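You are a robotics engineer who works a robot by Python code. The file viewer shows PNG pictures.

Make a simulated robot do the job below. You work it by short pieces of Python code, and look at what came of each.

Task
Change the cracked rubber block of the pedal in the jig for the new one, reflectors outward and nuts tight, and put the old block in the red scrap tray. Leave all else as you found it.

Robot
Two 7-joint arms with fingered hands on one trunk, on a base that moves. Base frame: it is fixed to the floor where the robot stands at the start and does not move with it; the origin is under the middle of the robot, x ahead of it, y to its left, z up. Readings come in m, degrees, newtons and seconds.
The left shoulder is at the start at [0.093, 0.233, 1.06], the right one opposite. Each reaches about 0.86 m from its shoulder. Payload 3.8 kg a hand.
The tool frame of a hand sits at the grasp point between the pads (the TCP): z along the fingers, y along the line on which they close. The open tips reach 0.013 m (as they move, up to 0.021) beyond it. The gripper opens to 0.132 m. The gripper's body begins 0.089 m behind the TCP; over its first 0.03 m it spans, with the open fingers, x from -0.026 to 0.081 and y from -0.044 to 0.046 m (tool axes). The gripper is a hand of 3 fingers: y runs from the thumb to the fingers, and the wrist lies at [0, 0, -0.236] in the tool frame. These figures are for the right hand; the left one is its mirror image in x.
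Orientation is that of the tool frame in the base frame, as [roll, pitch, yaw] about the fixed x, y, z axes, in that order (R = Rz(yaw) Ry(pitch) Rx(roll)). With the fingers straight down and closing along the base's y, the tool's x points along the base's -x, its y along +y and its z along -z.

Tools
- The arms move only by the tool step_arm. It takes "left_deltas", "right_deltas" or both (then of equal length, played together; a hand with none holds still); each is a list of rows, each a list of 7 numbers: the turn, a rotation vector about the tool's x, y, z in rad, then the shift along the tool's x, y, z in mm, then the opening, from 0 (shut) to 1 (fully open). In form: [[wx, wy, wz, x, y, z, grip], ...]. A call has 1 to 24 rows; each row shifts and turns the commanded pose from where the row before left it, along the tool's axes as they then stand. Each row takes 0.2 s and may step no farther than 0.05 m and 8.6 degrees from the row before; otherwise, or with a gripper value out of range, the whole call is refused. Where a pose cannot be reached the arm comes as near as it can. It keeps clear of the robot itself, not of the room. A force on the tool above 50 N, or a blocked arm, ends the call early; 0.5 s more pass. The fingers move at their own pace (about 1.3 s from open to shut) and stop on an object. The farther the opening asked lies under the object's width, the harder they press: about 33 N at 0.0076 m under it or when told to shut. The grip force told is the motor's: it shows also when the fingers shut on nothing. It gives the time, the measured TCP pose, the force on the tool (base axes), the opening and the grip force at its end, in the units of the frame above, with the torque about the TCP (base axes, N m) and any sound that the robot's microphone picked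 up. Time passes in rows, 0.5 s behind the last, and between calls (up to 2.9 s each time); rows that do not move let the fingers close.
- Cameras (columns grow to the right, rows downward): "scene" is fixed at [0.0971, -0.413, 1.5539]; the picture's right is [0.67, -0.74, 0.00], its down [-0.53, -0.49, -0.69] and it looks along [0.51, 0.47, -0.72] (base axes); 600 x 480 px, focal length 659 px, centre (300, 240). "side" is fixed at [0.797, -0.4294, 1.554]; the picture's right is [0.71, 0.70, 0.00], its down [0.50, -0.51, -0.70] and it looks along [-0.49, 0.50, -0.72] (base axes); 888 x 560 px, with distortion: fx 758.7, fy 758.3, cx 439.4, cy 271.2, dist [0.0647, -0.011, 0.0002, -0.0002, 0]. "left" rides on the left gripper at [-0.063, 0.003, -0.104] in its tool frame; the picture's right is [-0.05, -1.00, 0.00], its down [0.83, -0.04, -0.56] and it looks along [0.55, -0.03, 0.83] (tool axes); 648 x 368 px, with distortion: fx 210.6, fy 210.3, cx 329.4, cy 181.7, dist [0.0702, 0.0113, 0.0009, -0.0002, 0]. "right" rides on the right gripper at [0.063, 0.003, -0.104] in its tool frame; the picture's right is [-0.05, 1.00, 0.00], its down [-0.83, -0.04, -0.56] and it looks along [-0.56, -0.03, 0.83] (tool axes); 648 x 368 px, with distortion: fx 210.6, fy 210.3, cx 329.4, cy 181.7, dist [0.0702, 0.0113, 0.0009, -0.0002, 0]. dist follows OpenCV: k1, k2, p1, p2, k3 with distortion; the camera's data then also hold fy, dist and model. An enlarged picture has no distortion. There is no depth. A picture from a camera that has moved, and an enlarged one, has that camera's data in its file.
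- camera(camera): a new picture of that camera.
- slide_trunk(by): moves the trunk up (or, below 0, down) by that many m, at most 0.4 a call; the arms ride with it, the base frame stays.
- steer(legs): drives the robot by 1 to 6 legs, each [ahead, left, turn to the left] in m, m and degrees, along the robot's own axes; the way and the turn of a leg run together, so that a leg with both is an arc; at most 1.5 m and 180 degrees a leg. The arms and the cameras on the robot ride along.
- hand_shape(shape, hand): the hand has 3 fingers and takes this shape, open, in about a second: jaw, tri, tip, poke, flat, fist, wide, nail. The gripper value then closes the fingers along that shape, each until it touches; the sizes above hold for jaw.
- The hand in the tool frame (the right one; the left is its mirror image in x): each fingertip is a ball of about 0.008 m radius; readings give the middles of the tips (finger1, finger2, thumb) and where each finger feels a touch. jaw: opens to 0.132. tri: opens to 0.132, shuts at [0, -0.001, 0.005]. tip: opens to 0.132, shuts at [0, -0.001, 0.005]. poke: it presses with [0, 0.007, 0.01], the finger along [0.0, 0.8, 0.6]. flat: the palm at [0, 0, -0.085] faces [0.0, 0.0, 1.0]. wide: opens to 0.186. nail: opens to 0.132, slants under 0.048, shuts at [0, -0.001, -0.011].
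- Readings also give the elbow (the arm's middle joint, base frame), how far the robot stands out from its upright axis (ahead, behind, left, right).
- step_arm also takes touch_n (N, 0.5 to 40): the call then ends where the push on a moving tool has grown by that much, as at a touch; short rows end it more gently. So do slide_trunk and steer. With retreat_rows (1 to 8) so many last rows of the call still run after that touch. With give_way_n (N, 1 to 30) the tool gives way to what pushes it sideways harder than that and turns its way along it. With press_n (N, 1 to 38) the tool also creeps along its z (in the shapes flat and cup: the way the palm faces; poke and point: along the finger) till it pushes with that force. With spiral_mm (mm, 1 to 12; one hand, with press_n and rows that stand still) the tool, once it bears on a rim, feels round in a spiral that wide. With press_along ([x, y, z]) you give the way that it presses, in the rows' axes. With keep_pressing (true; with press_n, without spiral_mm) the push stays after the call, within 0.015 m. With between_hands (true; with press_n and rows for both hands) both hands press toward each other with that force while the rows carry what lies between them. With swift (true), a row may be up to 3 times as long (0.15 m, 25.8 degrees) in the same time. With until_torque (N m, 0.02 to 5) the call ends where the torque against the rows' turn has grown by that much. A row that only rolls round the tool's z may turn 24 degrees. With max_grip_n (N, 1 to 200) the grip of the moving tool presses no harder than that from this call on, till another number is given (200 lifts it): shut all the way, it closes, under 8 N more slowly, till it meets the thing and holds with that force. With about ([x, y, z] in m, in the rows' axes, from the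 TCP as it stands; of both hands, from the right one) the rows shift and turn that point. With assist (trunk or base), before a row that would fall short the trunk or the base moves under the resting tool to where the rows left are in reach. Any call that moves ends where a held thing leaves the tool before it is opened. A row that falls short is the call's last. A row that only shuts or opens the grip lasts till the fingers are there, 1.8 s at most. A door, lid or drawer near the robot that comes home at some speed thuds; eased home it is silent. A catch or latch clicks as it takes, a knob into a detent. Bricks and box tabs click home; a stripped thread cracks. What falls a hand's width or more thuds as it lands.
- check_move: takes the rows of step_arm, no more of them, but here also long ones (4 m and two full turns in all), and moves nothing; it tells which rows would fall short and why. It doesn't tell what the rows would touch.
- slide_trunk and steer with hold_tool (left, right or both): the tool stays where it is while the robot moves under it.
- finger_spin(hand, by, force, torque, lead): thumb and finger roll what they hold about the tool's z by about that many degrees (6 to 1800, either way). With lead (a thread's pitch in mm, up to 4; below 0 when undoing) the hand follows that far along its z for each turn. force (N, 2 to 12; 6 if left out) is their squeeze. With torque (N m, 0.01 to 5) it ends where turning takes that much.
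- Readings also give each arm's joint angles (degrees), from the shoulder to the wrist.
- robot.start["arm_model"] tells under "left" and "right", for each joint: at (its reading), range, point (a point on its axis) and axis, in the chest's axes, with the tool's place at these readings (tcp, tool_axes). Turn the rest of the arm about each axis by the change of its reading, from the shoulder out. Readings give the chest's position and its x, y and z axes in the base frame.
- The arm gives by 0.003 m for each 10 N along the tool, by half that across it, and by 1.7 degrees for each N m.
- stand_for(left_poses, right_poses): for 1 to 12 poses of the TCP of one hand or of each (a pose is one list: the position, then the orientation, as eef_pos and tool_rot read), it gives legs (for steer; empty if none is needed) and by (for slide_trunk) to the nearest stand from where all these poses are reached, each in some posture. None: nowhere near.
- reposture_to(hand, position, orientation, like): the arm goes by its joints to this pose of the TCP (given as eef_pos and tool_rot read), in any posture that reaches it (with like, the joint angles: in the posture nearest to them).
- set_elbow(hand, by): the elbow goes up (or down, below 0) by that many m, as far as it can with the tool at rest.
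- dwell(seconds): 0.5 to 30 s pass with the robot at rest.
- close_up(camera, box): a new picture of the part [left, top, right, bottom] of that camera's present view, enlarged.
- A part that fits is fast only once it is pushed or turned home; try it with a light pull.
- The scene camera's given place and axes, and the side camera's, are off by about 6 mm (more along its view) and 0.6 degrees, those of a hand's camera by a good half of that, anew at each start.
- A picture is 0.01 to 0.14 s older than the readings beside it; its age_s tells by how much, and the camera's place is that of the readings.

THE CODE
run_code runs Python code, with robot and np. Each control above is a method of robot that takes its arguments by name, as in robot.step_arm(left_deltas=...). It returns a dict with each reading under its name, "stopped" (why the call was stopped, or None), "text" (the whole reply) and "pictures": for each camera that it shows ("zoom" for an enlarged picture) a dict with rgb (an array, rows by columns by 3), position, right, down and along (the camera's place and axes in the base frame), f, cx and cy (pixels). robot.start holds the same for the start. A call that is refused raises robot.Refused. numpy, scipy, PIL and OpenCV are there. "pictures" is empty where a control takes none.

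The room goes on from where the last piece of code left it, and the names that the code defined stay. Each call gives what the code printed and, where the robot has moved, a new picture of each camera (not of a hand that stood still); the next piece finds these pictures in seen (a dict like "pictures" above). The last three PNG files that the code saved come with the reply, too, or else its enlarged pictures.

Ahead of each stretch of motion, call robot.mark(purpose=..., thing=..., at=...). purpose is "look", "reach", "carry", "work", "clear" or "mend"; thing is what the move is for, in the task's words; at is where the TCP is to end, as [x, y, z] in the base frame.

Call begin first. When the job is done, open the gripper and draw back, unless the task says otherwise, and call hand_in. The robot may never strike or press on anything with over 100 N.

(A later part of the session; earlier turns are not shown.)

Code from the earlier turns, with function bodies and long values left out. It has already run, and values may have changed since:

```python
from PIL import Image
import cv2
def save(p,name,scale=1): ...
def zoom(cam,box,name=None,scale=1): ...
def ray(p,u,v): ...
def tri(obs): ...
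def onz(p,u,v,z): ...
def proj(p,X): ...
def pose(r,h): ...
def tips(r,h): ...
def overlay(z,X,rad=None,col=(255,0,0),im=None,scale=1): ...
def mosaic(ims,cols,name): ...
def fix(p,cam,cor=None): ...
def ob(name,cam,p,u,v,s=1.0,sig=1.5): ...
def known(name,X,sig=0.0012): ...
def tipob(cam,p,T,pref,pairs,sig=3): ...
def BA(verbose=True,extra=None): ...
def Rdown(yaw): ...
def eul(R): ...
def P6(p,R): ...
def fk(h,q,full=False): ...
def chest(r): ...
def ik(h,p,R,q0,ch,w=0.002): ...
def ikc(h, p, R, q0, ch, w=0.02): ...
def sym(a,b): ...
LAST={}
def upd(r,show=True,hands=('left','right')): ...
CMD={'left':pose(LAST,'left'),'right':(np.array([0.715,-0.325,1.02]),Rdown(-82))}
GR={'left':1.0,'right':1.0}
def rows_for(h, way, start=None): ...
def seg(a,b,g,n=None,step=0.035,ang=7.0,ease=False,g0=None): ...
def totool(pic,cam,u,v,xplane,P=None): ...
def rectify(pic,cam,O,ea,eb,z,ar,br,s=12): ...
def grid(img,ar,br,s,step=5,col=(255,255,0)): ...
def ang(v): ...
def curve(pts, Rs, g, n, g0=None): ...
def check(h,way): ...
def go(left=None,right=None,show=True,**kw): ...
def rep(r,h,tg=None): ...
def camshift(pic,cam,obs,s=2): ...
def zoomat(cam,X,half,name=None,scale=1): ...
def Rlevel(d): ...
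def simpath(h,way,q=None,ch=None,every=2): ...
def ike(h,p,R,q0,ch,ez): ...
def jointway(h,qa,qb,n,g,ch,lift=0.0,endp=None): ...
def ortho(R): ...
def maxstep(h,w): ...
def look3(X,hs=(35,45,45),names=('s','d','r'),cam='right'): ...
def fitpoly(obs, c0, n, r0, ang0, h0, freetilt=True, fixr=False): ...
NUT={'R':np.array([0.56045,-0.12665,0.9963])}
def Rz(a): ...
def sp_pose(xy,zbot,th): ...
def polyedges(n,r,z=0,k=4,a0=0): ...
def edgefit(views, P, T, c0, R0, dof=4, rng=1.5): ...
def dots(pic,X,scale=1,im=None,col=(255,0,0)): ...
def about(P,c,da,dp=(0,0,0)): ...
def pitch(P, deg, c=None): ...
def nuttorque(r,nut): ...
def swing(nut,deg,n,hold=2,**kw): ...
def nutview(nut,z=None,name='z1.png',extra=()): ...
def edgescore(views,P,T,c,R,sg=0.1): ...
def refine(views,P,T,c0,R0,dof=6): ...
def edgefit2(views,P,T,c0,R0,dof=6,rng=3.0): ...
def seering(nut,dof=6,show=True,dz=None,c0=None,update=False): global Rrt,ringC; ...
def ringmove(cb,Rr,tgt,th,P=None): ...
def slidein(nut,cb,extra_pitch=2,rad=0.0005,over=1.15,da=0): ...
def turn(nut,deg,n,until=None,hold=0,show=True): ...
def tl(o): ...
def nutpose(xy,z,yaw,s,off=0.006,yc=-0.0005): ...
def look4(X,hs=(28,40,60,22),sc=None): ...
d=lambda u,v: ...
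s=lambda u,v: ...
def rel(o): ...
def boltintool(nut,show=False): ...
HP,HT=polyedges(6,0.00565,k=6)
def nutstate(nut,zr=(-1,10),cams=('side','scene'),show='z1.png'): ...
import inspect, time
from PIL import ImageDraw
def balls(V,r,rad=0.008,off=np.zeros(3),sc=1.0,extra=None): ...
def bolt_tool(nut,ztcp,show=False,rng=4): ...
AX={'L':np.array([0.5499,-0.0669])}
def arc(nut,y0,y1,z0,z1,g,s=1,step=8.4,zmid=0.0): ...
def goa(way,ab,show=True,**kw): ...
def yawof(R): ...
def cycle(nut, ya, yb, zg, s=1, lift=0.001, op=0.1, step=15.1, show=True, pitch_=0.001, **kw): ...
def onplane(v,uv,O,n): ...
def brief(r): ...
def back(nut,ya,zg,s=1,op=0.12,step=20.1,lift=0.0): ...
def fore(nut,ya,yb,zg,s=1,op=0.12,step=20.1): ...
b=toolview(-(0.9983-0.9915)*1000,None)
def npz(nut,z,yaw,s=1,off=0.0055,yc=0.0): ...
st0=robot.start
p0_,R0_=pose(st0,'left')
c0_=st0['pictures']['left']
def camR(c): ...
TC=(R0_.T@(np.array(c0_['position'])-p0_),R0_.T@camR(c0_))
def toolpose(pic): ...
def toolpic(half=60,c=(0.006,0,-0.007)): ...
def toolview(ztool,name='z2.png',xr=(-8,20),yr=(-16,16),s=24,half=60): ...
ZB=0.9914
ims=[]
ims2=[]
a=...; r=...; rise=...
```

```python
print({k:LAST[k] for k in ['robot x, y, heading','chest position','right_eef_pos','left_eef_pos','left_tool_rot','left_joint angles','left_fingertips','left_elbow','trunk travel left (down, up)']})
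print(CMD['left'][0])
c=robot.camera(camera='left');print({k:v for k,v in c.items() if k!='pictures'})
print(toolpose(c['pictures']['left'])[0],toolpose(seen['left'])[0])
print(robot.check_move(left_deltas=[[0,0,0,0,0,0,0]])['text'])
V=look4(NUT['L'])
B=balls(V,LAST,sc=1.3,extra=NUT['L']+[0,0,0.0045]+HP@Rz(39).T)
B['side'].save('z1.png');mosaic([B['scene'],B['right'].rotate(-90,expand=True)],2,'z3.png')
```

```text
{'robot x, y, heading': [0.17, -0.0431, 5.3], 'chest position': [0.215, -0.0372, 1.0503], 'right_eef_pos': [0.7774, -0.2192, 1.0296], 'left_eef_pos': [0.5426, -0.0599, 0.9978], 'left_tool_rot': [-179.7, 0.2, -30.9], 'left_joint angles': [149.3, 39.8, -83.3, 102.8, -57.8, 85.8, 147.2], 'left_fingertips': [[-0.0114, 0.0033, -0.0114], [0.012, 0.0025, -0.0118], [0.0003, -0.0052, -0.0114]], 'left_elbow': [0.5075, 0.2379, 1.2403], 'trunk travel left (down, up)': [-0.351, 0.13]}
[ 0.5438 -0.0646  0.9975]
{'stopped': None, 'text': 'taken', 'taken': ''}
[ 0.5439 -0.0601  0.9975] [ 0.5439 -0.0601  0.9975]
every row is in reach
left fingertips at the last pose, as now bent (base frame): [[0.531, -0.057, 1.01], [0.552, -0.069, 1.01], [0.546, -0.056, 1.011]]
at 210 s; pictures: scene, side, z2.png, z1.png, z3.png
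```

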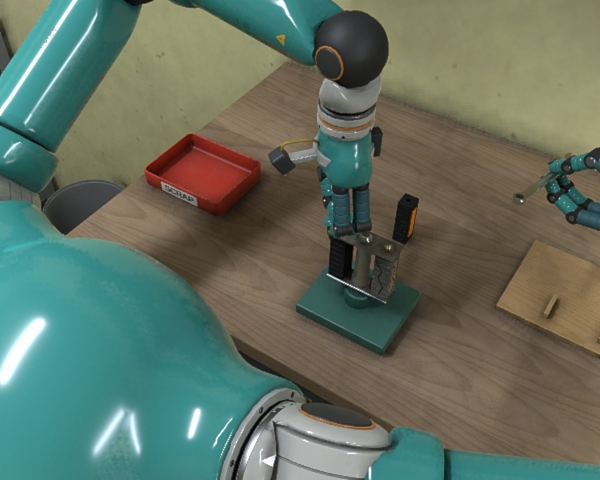

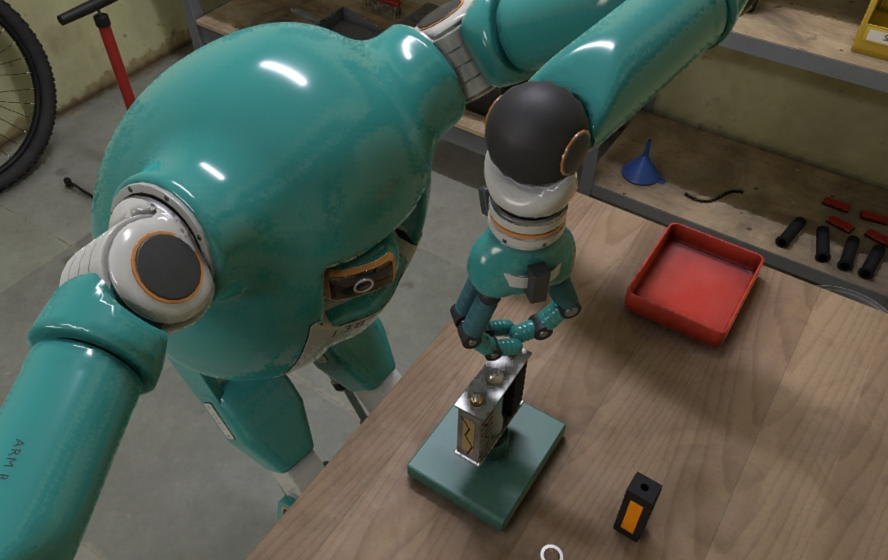

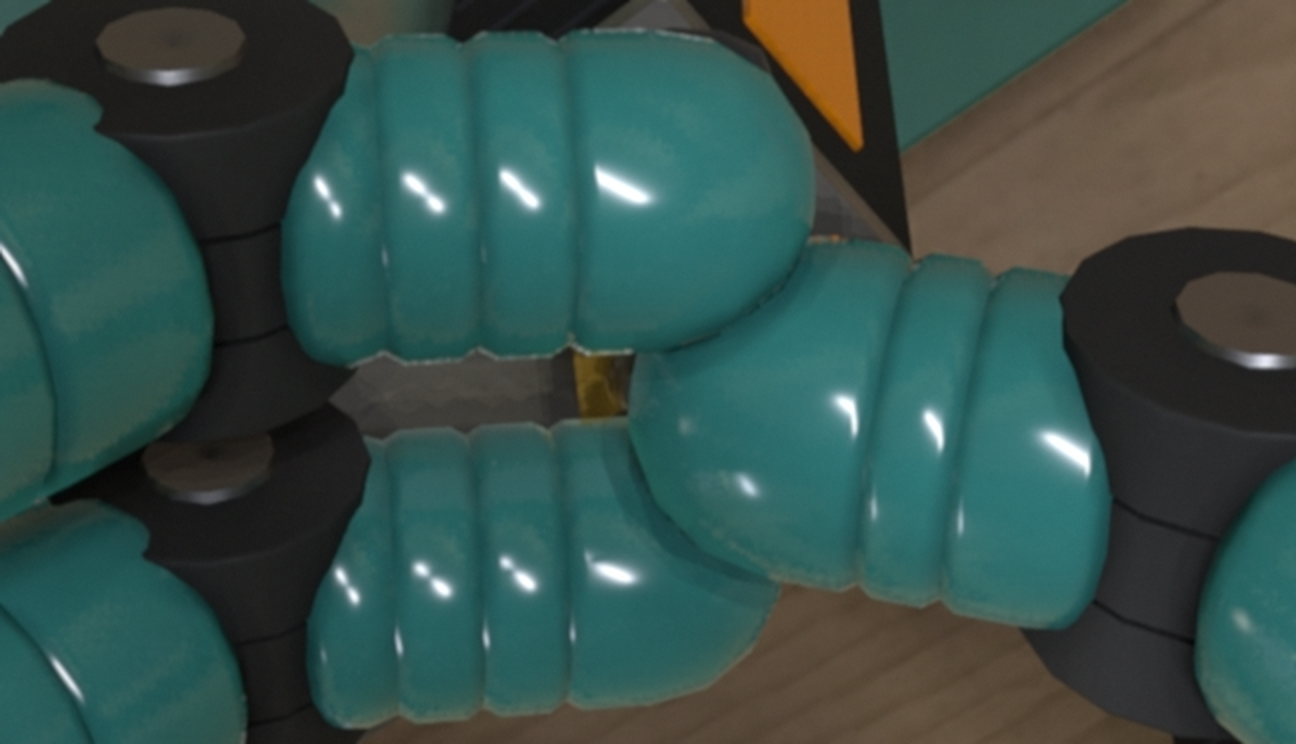

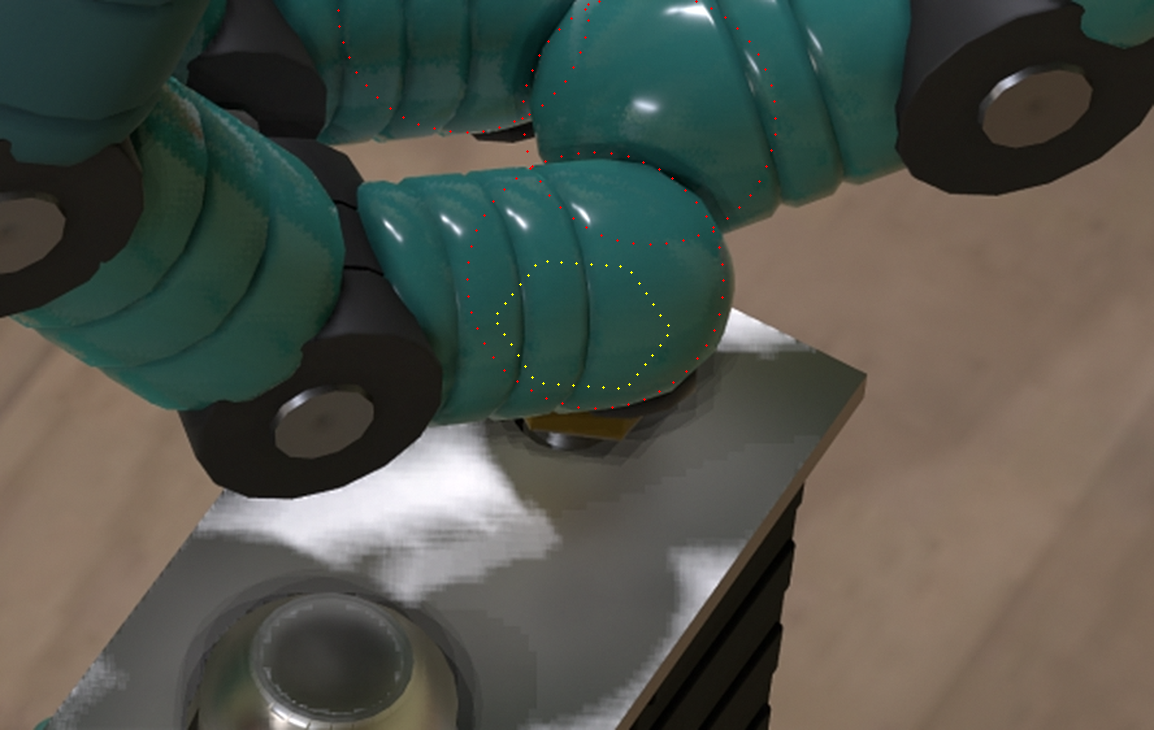

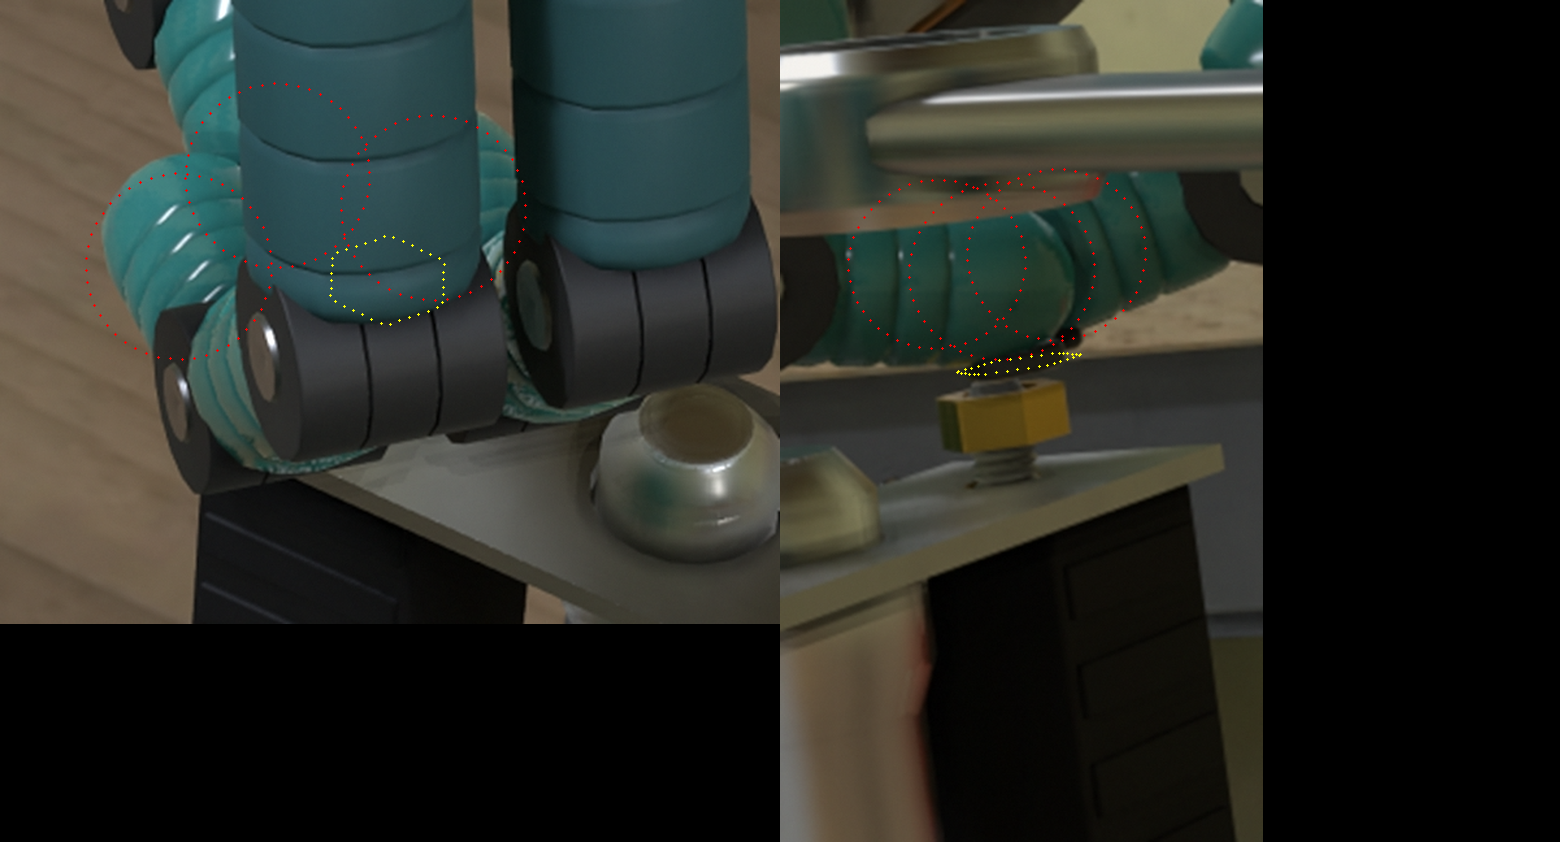

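```python
import re,ast
def ctips(h,row):
    t=robot.check_move(**{h+'_deltas':[row]})['text']
    m=re.search(h+r' fingertips at the last pose.*?: (\[\[.*?\]\])',t)
    return np.array(ast.literal_eval(m.group(1))) if m else t
def ctips_fine(h,w=(0,0,0),n=5):
    R=CMD[h][1];acc=[]
    for k in range(n):
        o=np.ones(3)*(k+0.5)/n*0.001
        acc.append(ctips(h,[float(x) for x in list(w)+list(R.T@o*1000)+[GR[h]]])-o)
    return np.mean(acc,0)
t0=time.time()
a=ctips_fine('left');print(a*1000,time.time()-t0)
print(ctips('left',[0,0,-np.pi,0,0,0,0]),ctips('left',[np.pi,0,0,0,0,0,0]))
b=ctips_fine('left',(0,0,np.pi));print((a+b)/2*1000)
```

```text
[[ 531.3  -56.9 1009.9]
 [ 552.1  -69.3 1009.9]
 [ 545.7  -56.3 1010.9]] 1.081742525100708
[[ 0.555 -0.064  1.01 ]
 [ 0.534 -0.052  1.01 ]
 [ 0.541 -0.065  1.011]] [[ 0.534 -0.052  0.986]
 [ 0.555 -0.064  0.986]
 [ 0.541 -0.065  0.985]]
[[ 543.2  -60.5 1009.9]
 [ 543.3  -60.6 1009.9]
 [ 543.2  -60.6 1010.9]]
at 210 s; pictures: scene, side
```

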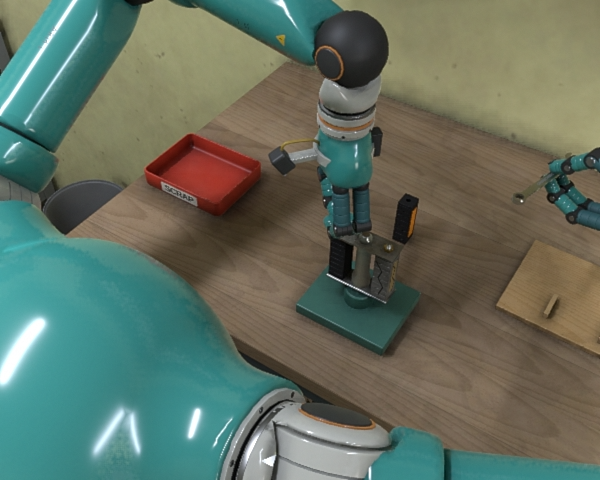

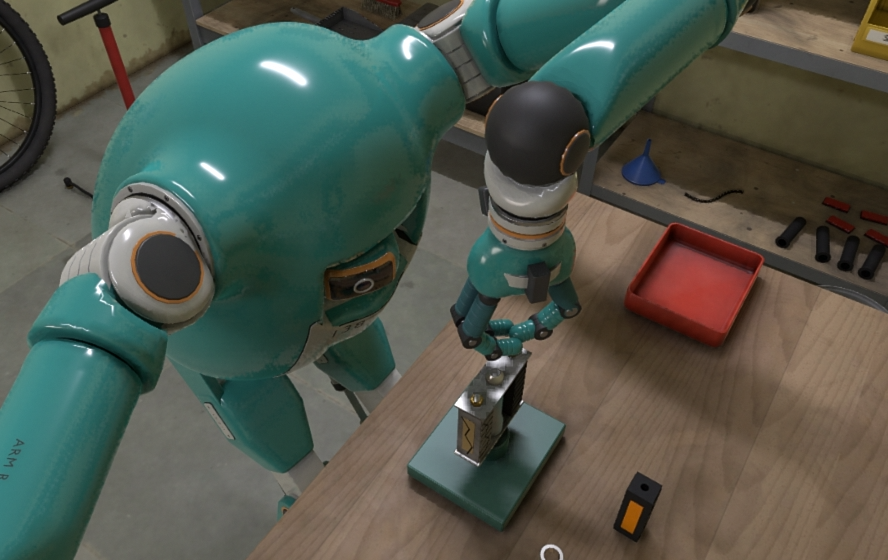

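```python
def sync(h='left',show=False):
    a=ctips_fine(h,n=4);b=ctips_fine(h,(np.pi,0,0),n=4);p=(a+b).mean(0)/2
    d=(p-CMD[h][0])*1000;CMD[h]=(p,CMD[h][1])
    if show: print('  sync',h,'cmd drift',np.round(d,1),'reading-cmd',np.round((pose(LAST,h)[0]-p)*1000,1))
    return p
sync(show=True)
AX['L']=NUT['L'][:2].copy()
def npz(nut,z,yaw,s=1,off=0.006,yc=0.0): return nutpose(AX[nut],z,yaw,s,off,yc)
rise=4.3;ZB=0.9894
robot.mark(purpose='work',thing='left nut',at=[float(x) for x in npz('L',ZB+rise/1000,329)[0]])
p,R=CMD['left'];zg=ZB+rise/1000
w=[(p,R,0.12)]+arc('L',329,209,zg+0.002,zg,0.12,1,20.1)
r=go(left=w,swift=True,show=False);brief(r);sync(show=True)
nutstate('L',zr=(3,6),show='z3.png',cams=('scene',))
toolview(-6.7);
V={'scene':fix(zoomat('scene',NUT['L'],28),'scene')};balls(V,LAST,sc=1.5)['scene'].save('z1.png')
```

```text
sync left cmd drift [-0.6  4.   0.2] reading-cmd [-0.6  0.6  0.1]
t 212.5 None z 0.9937 err [ 0.  -0.3  1.1] F [0.4, 0.0, -1.0] M [-0.03, -0.02, 0.05] w 0.0156 touch [] []
  sync left cmd drift [ 0.2 -0.3  0.2] reading-cmd [-0.2 -0.   0.9]
nut L rise mm 4.6 corner angle 37.0 score 0.4
at 212 s; pictures: scene, left, side, z3.png, z2.png, z1.png
```

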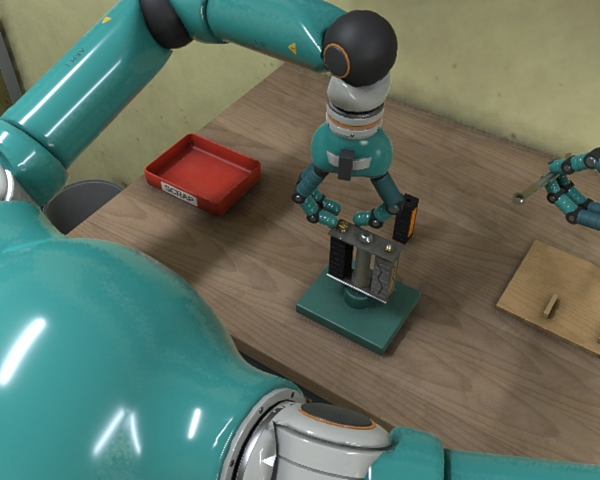

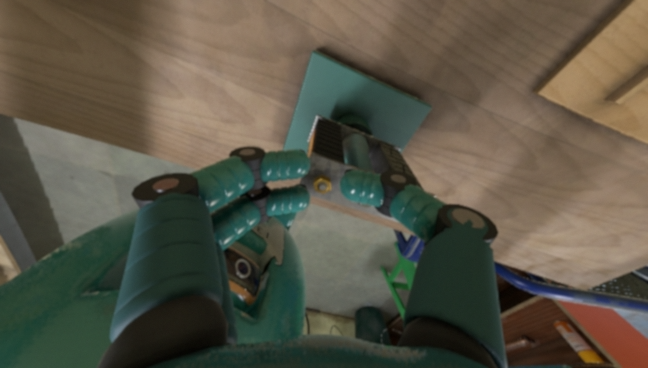

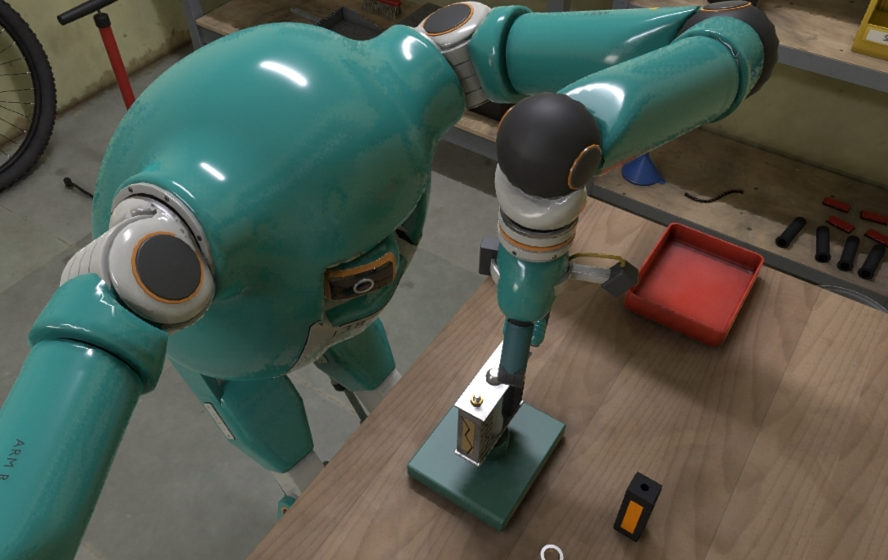

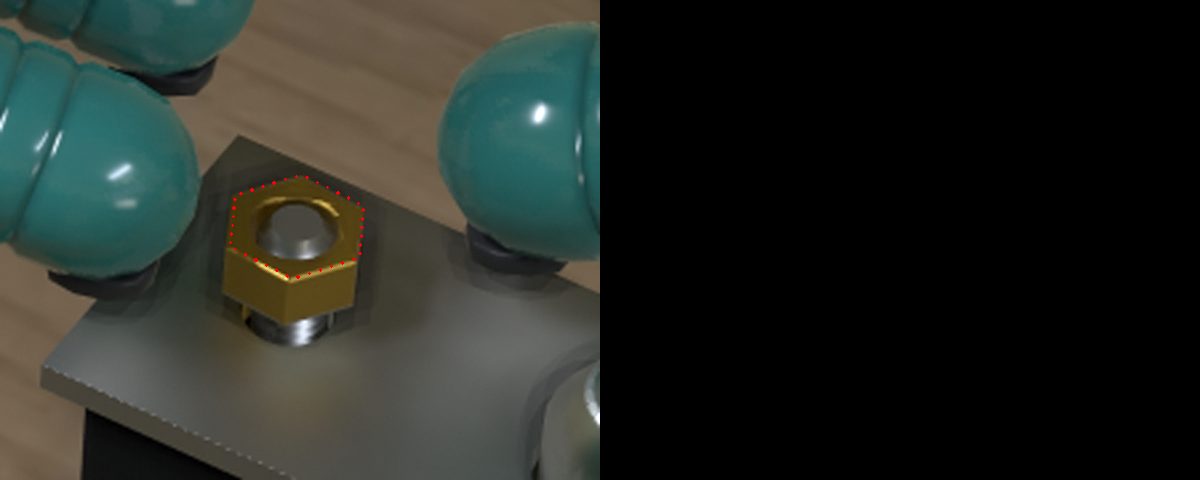

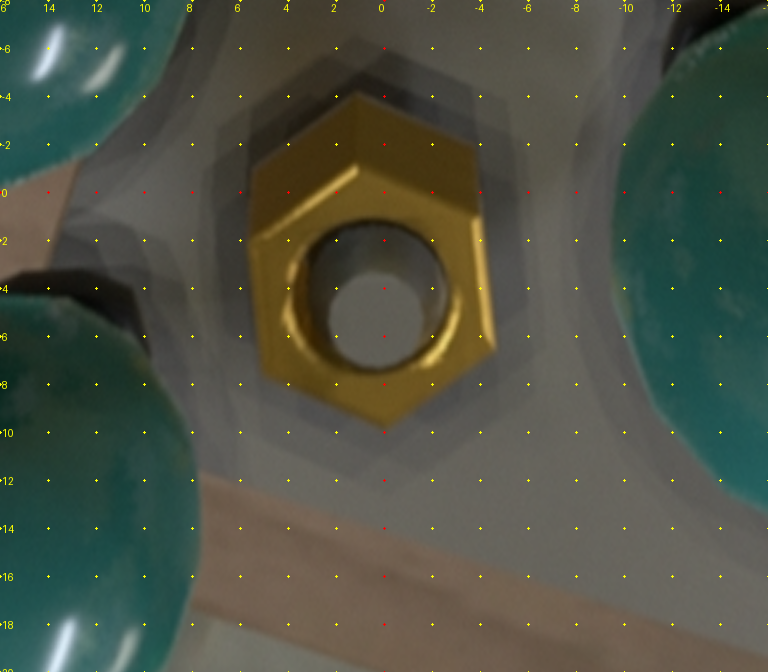

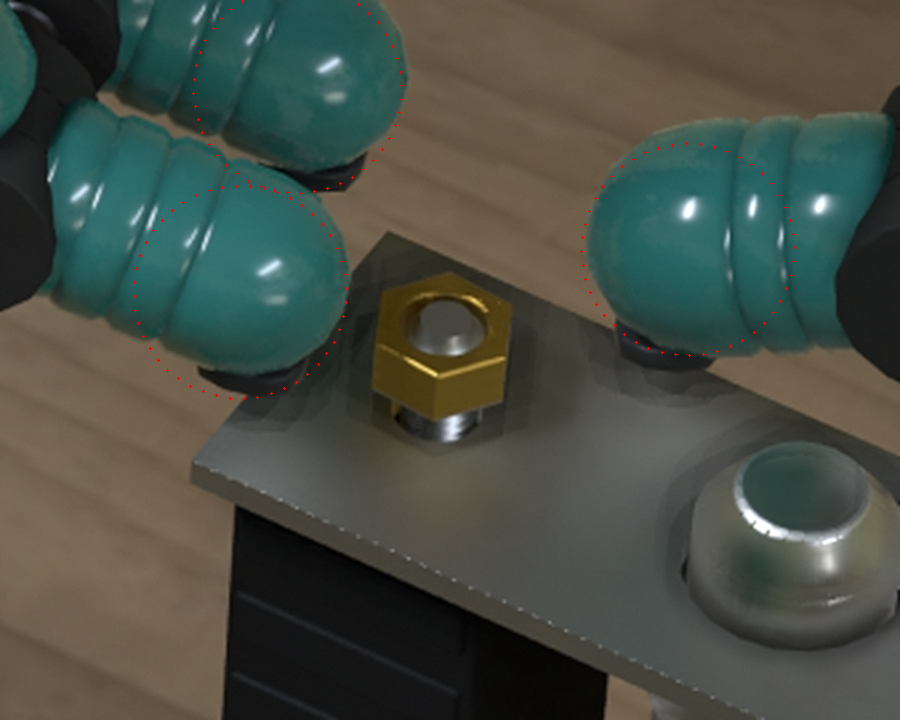

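```python
rise=4.6;ims=[]
def gripped(r):
    T=r.get('left_touch') or [None]*3
    return T[2] is not None and (T[0] is not None or T[1] is not None)
for k in range(4):
    zg=ZB+rise/1000
    r=go(left=fore('L',209,329,zg),swift=True,show=False);brief(r);sync(show=True)
    ims.append(toolview(-6.7,None,s=14))
    if r['stopped'] or not gripped(r): break
    rise+=1/3
    r=go(left=back('L',209,ZB+rise/1000),swift=True,show=False);sync(show=True)
    m,a=nutstate('L',zr=(rise-1,rise+1),show=None,cams=('scene',))
    if abs(m-rise)>0.3: print('rise off',m,rise);break
mosaic(ims,2,'z2.png');save(zoomat('scene',NUT['L'],28),'z1.png',1.5);print(rise)
```

```text
t 215.6 None z 0.9943 err [-2.  -0.1 -0.1] F [-1.8, 2.3, 0.5] M [0.02, -0.01, 0.0] w 0.0012 touch [None, (6.8, 6.2, -2.1), (5.1, -3.4, -4.1)] []
  sync left cmd drift [-0.3 -0.1  0.4] reading-cmd [-1.7 -0.  -0.5]
  sync left cmd drift [ 0.3 -0.1 -0.1] reading-cmd [ 0.9 -0.5  1.5]
nut L rise mm 3.73 corner angle 36.0 score 0.32
rise off 3.7333333333333325 4.933333333333333
4.933333333333333
at 218 s; pictures: scene, side, z2.png, z1.png
```

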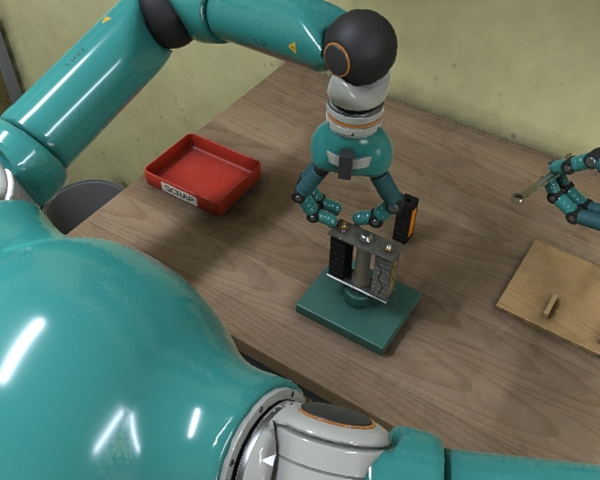

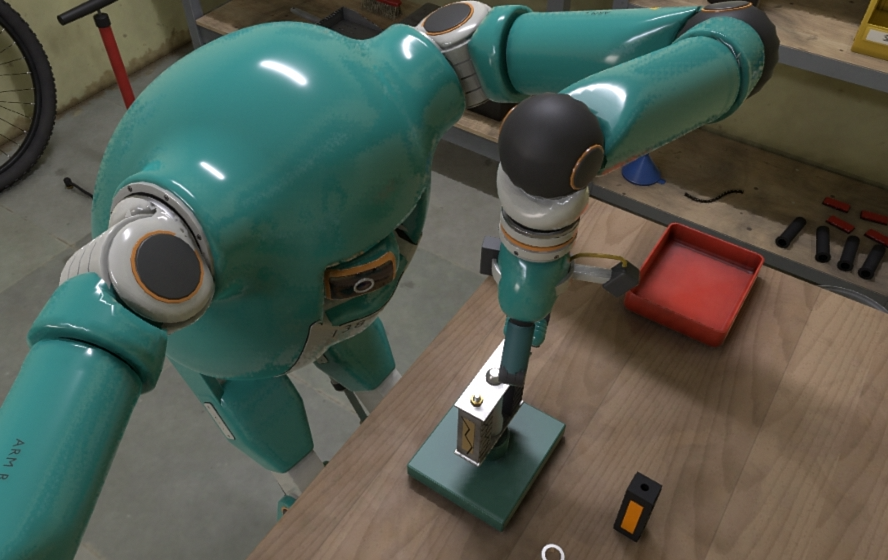

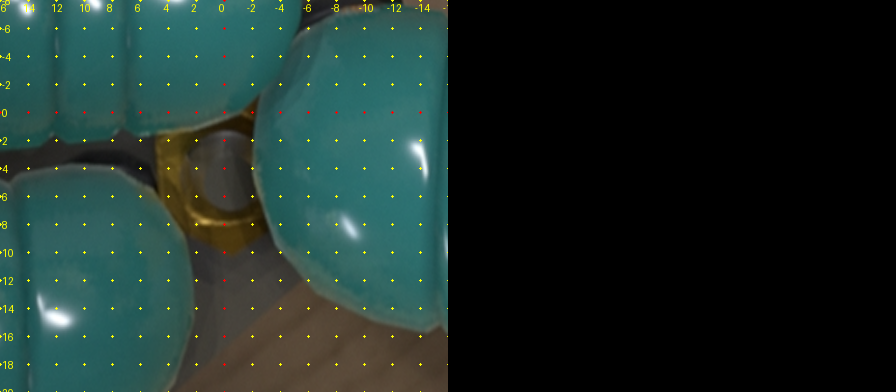

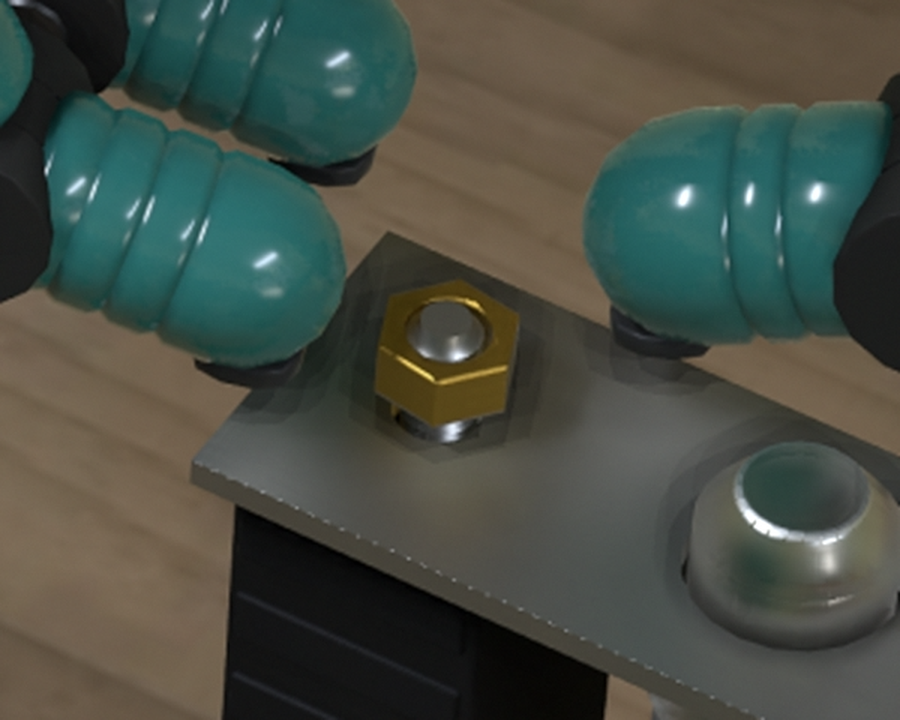

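```python
a=zoomat('scene',NUT['L']+[0,0,0.003],14);b=zoomat('right',NUT['L']+[0,0,0.003],14)
mosaic([Image.fromarray(a['rgb']),Image.fromarray(b['rgb']).rotate(-90,expand=True)],2,'z1.png')
toolview(-5.8,'z2.png',half=30,xr=(-6,14),yr=(-12,12),s=36)
print(r['text'])
```

```text
t: 218.4
left_eef_pos: [0.5557, -0.0634, 0.9958]
left_tool_rot: [-179.9, -0.3, -151.1]
left_ft_force: [-0.9, -0.1, 0.5]
left_moment: [0.0, -0.03, -0.02]
left_gripper_width: 0.0158
left_finger_force: 0.0
left_shape: nail
left_fingertips: [[-0.0121, 0.0151, -0.0113], [0.0115, 0.0163, -0.0108], [0.0002, -0.0177, -0.0126]]
left_joint angles: [134.9, 35.6, -66.4, 100.3, -68.9, 99.1, 31.8]
left_elbow: [0.5447, 0.2317, 1.1712]
right_eef_pos: [0.7775, -0.2192, 1.0295]
right_tool_rot: [-96.5, 0.7, -4.6]
right_ft_force: [-0.7, -0.1, -1.0]
right_moment: [-0.02, 0.02, -0.01]
right_gripper_width: 0.001
right_finger_force: 17.0
right_shape: jaw
right_fingertips: [[0.0116, 0.0074, 0.0051], [-0.0127, 0.007, 0.0047], [-0.0002, -0.0073, 0.0035]]
right_touch: [[0.0121, 0.0026, 0.0039], [-0.0113, 0.0015, 0.004], [-0.0003, -0.0017, 0.0046]]
right_joint angles: [72.6, 79.9, -31.7, 79.5, -18.0, 66.4, -77.4]
right_elbow: [0.4729, -0.531, 1.0167]
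left joints allow a turn about the tool's z of: [200.0, -160.0]
trunk travel left (down, up): [-0.351, 0.13]
robot x, y, heading: [0.17, -0.0431, 5.3]
stands out: [0.655, 0.28, 0.31, 0.581]
chest position: [0.2151, -0.0376, 1.0517]
chest axes: [[0.8719, 0.0798, -0.4831], [-0.091, 0.9958, 0.0001], [0.4811, 0.0439, 0.8756]]
at 218 s; pictures: z1.png, z2.png
```

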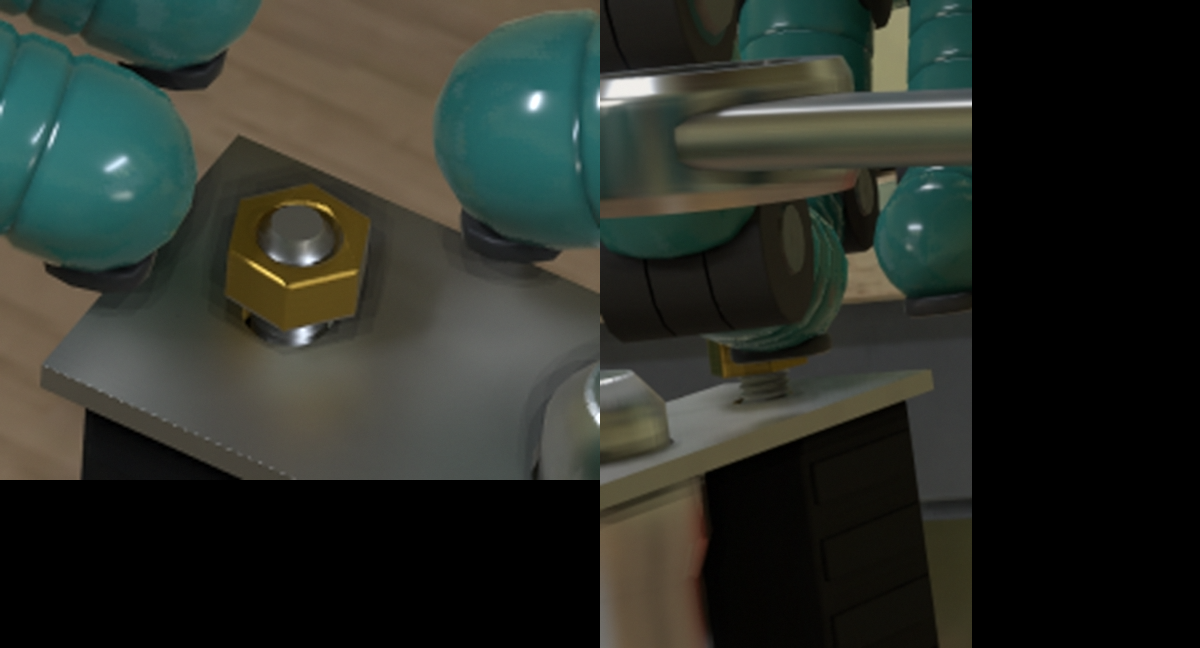

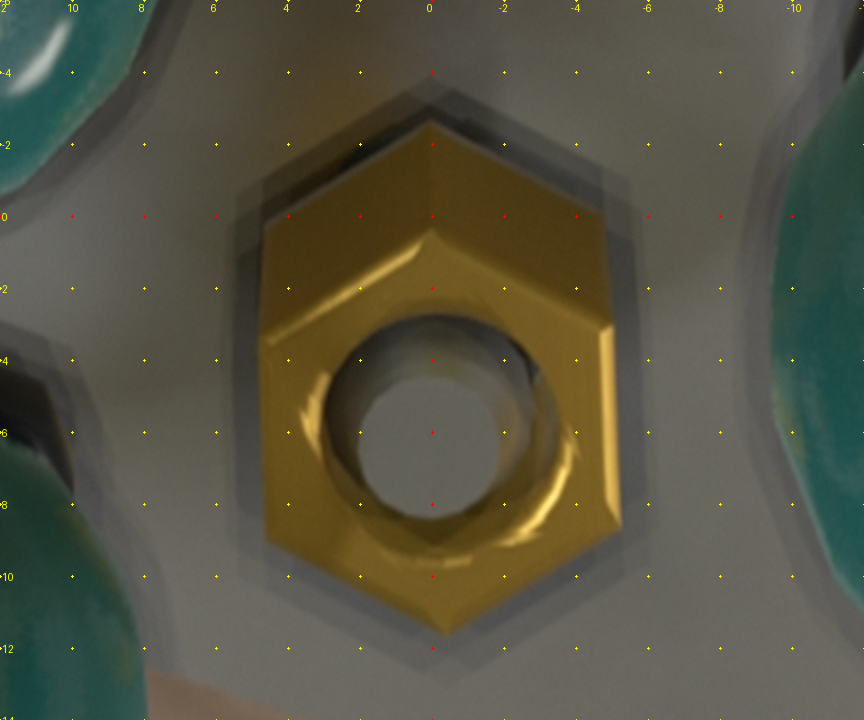

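```python
p,R=CMD['left']
p1=p+R@np.array([0.0010,-0.0003,0]);p1[2]=0.9930
robot.mark(purpose='carry',thing='left nut',at=[0.56,0.03,0.858])
r=go(left=[(p1,R,0.085),(p1,R,0.0)],show=False);brief(r);sync(show=True)
a=toolview(-6.7,None,s=20)
if gripped(r):
    p1=CMD['left'][0]
    r=go(left=[(p1+[0,0,z],R,0.0) for z in(0.002,0.005,0.009,0.014)],show=False,touch_n=5);brief(r)
b=toolview(-6.7,None,s=20);mosaic([a,b],2,'z2.png')
a=zoomat('scene',NUT['L']+[0,0,0.012],24);b=zoomat('right',NUT['L']+[0,0,0.012],24)
mosaic([Image.fromarray(a['rgb']),Image.fromarray(b['rgb']).rotate(-90,expand=True)],2,'z1.png')
```

```text
t 220.1 None z 0.993 err [-0.2  0.5  0.6] F [-0.5, 0.1, 1.5] M [0.01, -0.01, 0.0] w 0.0024 touch [None, (7.7, 5.1, -4.2), (5.2, -4.1, -4.0)] []
  sync left cmd drift [ 0.  -0.1 -0. ] reading-cmd [-0.2  0.5  0.6]
t 221.2 None z 1.007 err [ 0.1  0.1 -1.6] F [0.4, -0.2, -0.4] M [-0.01, 0.0, -0.03] w 0.0 touch [None, (8.4, 6.4, -3.2), (4.8, -3.7, -2.7)] []
at 221 s; pictures: scene, left, side, z2.png, z1.png
```

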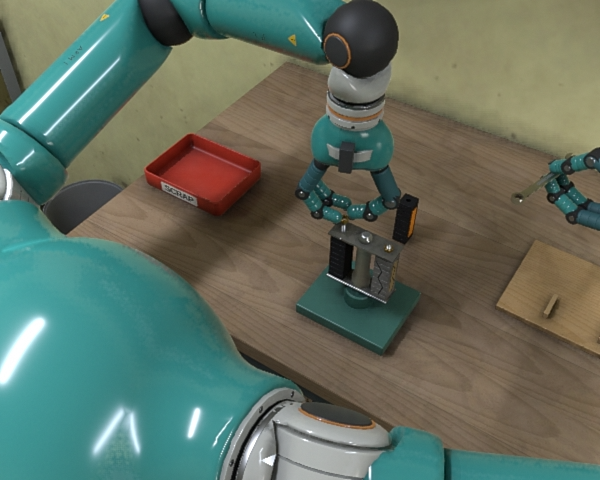

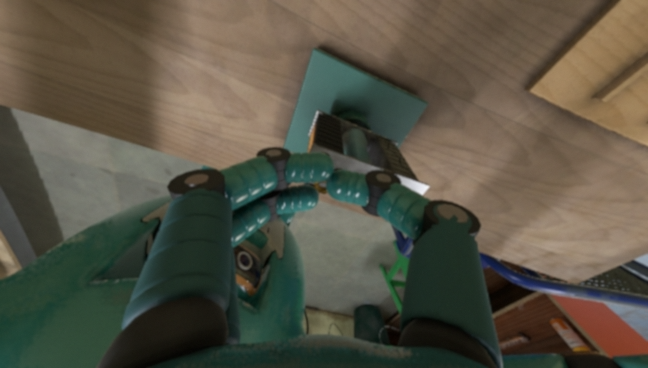

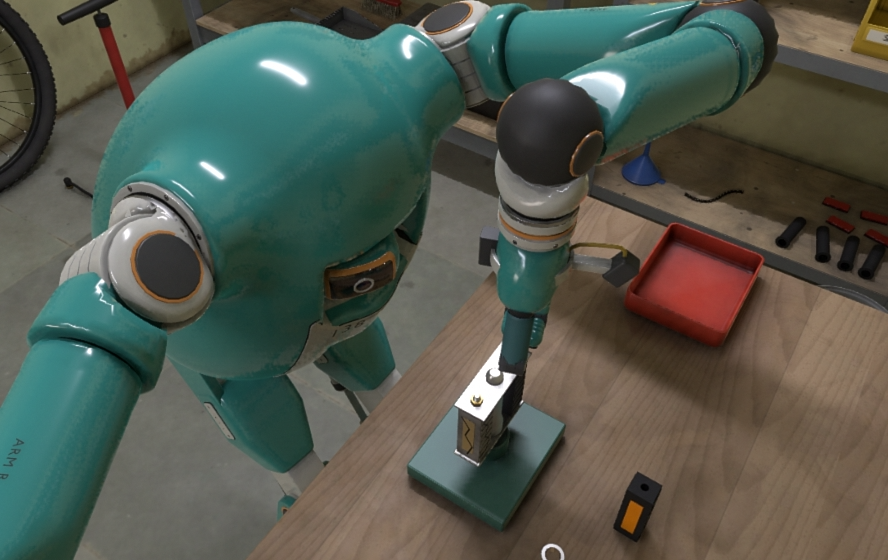

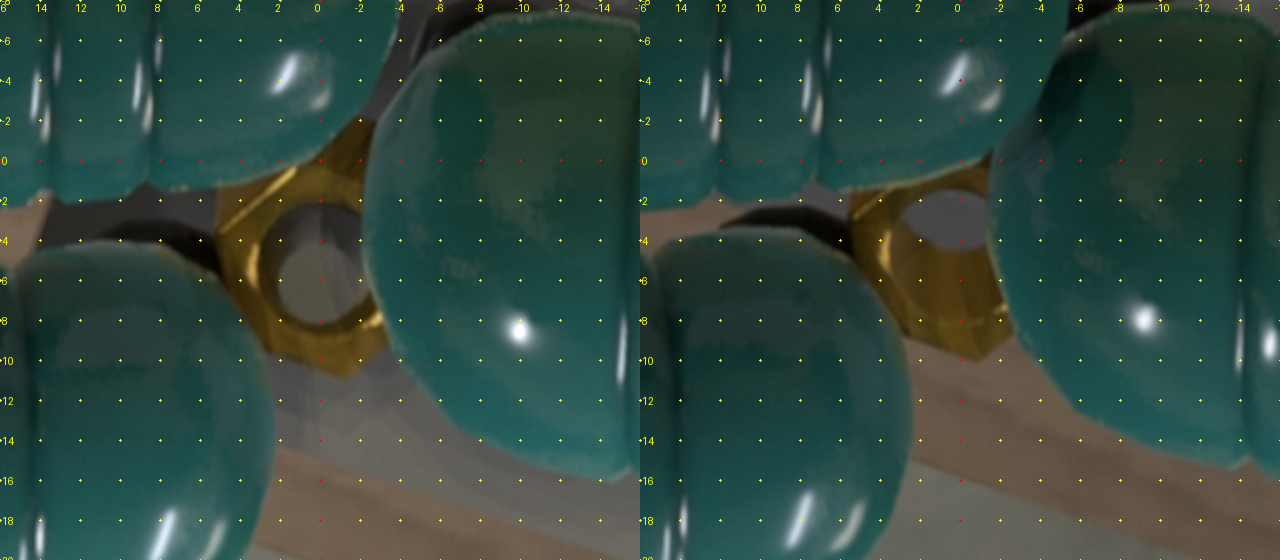

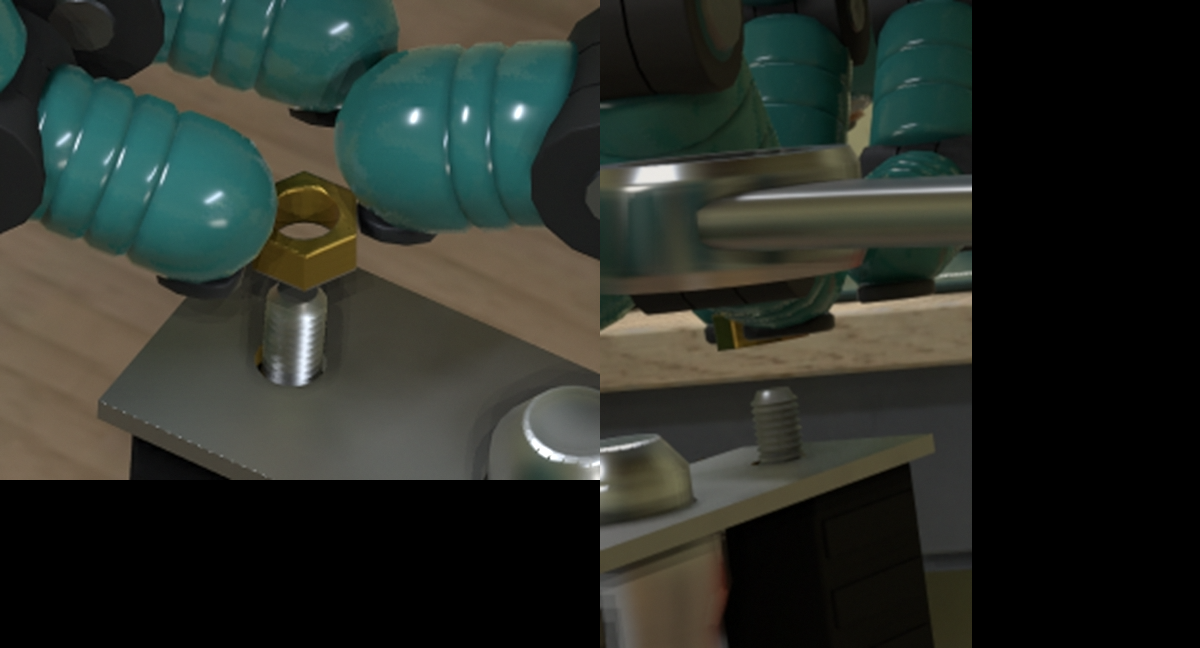

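```python
sync();p,R=CMD['left']
PARK={'L':np.array([0.56,0.03]),'R':np.array([0.56,0.075])}
pe,Re=nutpose(PARK['L'],0.866,270,1,0.006,0)
w=curve([p,p+[0,0.05,0.02],np.array([pe[0],pe[1]+0.01,1.0]),pe+[0,0,0.05],pe],(R,Re),0.0,12)
print(check('left',w));simpath('left',w,every=4)
robot.mark(purpose='carry',thing='left nut',at=[float(pe[0]),float(pe[1]),0.858])
r=go(left=w,show=False);brief(r)
if gripped(r):
    r=go(left=[(pe-[0,0,z/1000],Re,0.0) for z in(2,4,5.5,6.5,7.5,8.5,9.5,10.5,11.5)],touch_n=1.5,show=False);brief(r);sync(show=True)
X=np.array([*PARK['L'],0.862]);toolview(-6.7)
mosaic([Image.fromarray(zoomat(c,X,h)['rgb']) for c,h in(('side',30),('scene',20))],2,'z1.png')
```

```text
every row is in reach
left fingertips at the last pose, as now bent (base frame): [[0.556, 0.048, 0.879], [0.549, 0.024, 0.876], [0.569, 0.036, 0.878]]
0 [ 0.554 -0.047  1.012] [136.  38. -66. 101. -67. 100.  36.] 0.0 elbow [0.54 0.24 1.18] wrist [ 0.55 -0.05  1.25]
4 [0.557 0.012 0.992] [133.  49. -68. 110. -66.  98.  53.] 0.0 elbow [0.52 0.3  1.18] wrist [0.56 0.01 1.23]
8 [0.56  0.035 0.923] [128.  53. -74. 118. -73.  90.  73.] 0.0 elbow [0.52 0.33 1.15] wrist [0.56 0.04 1.16]
11 [0.56  0.036 0.866] [123.  52. -79. 120. -80.  85.  90.] 0.0 elbow [0.53 0.33 1.12] wrist [0.56 0.04 1.1 ]
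t 224.1 None z 0.866 err [-1.7 -1.9 -1.2] F [-1.2, -0.3, -0.9] M [0.02, 0.02, 0.0] w 0.0 touch [None, (7.9, 5.7, -2.7), (5.0, -4.1, -3.6)] []
t 225.8 stopped in row 6 (left hand): the force on the tool changed by as much as was asked; the commanded pose now lies on the row's line, as far along as the tool got z 0.8596 err [-1.1 -0.5  0. ] F [0.5, 0.9, 0.0] M [0.01, 0.01, -0.04] w 0.0 touch [None, (7.3, 4.7, -2.4), (5.1, -4.6, -4.1)] []
  sync left cmd drift [-0.3 -0.2 -0.4] reading-cmd [-0.9 -0.3  0.4]
at 226 s; pictures: scene, left, side, z2.png, z1.png
```

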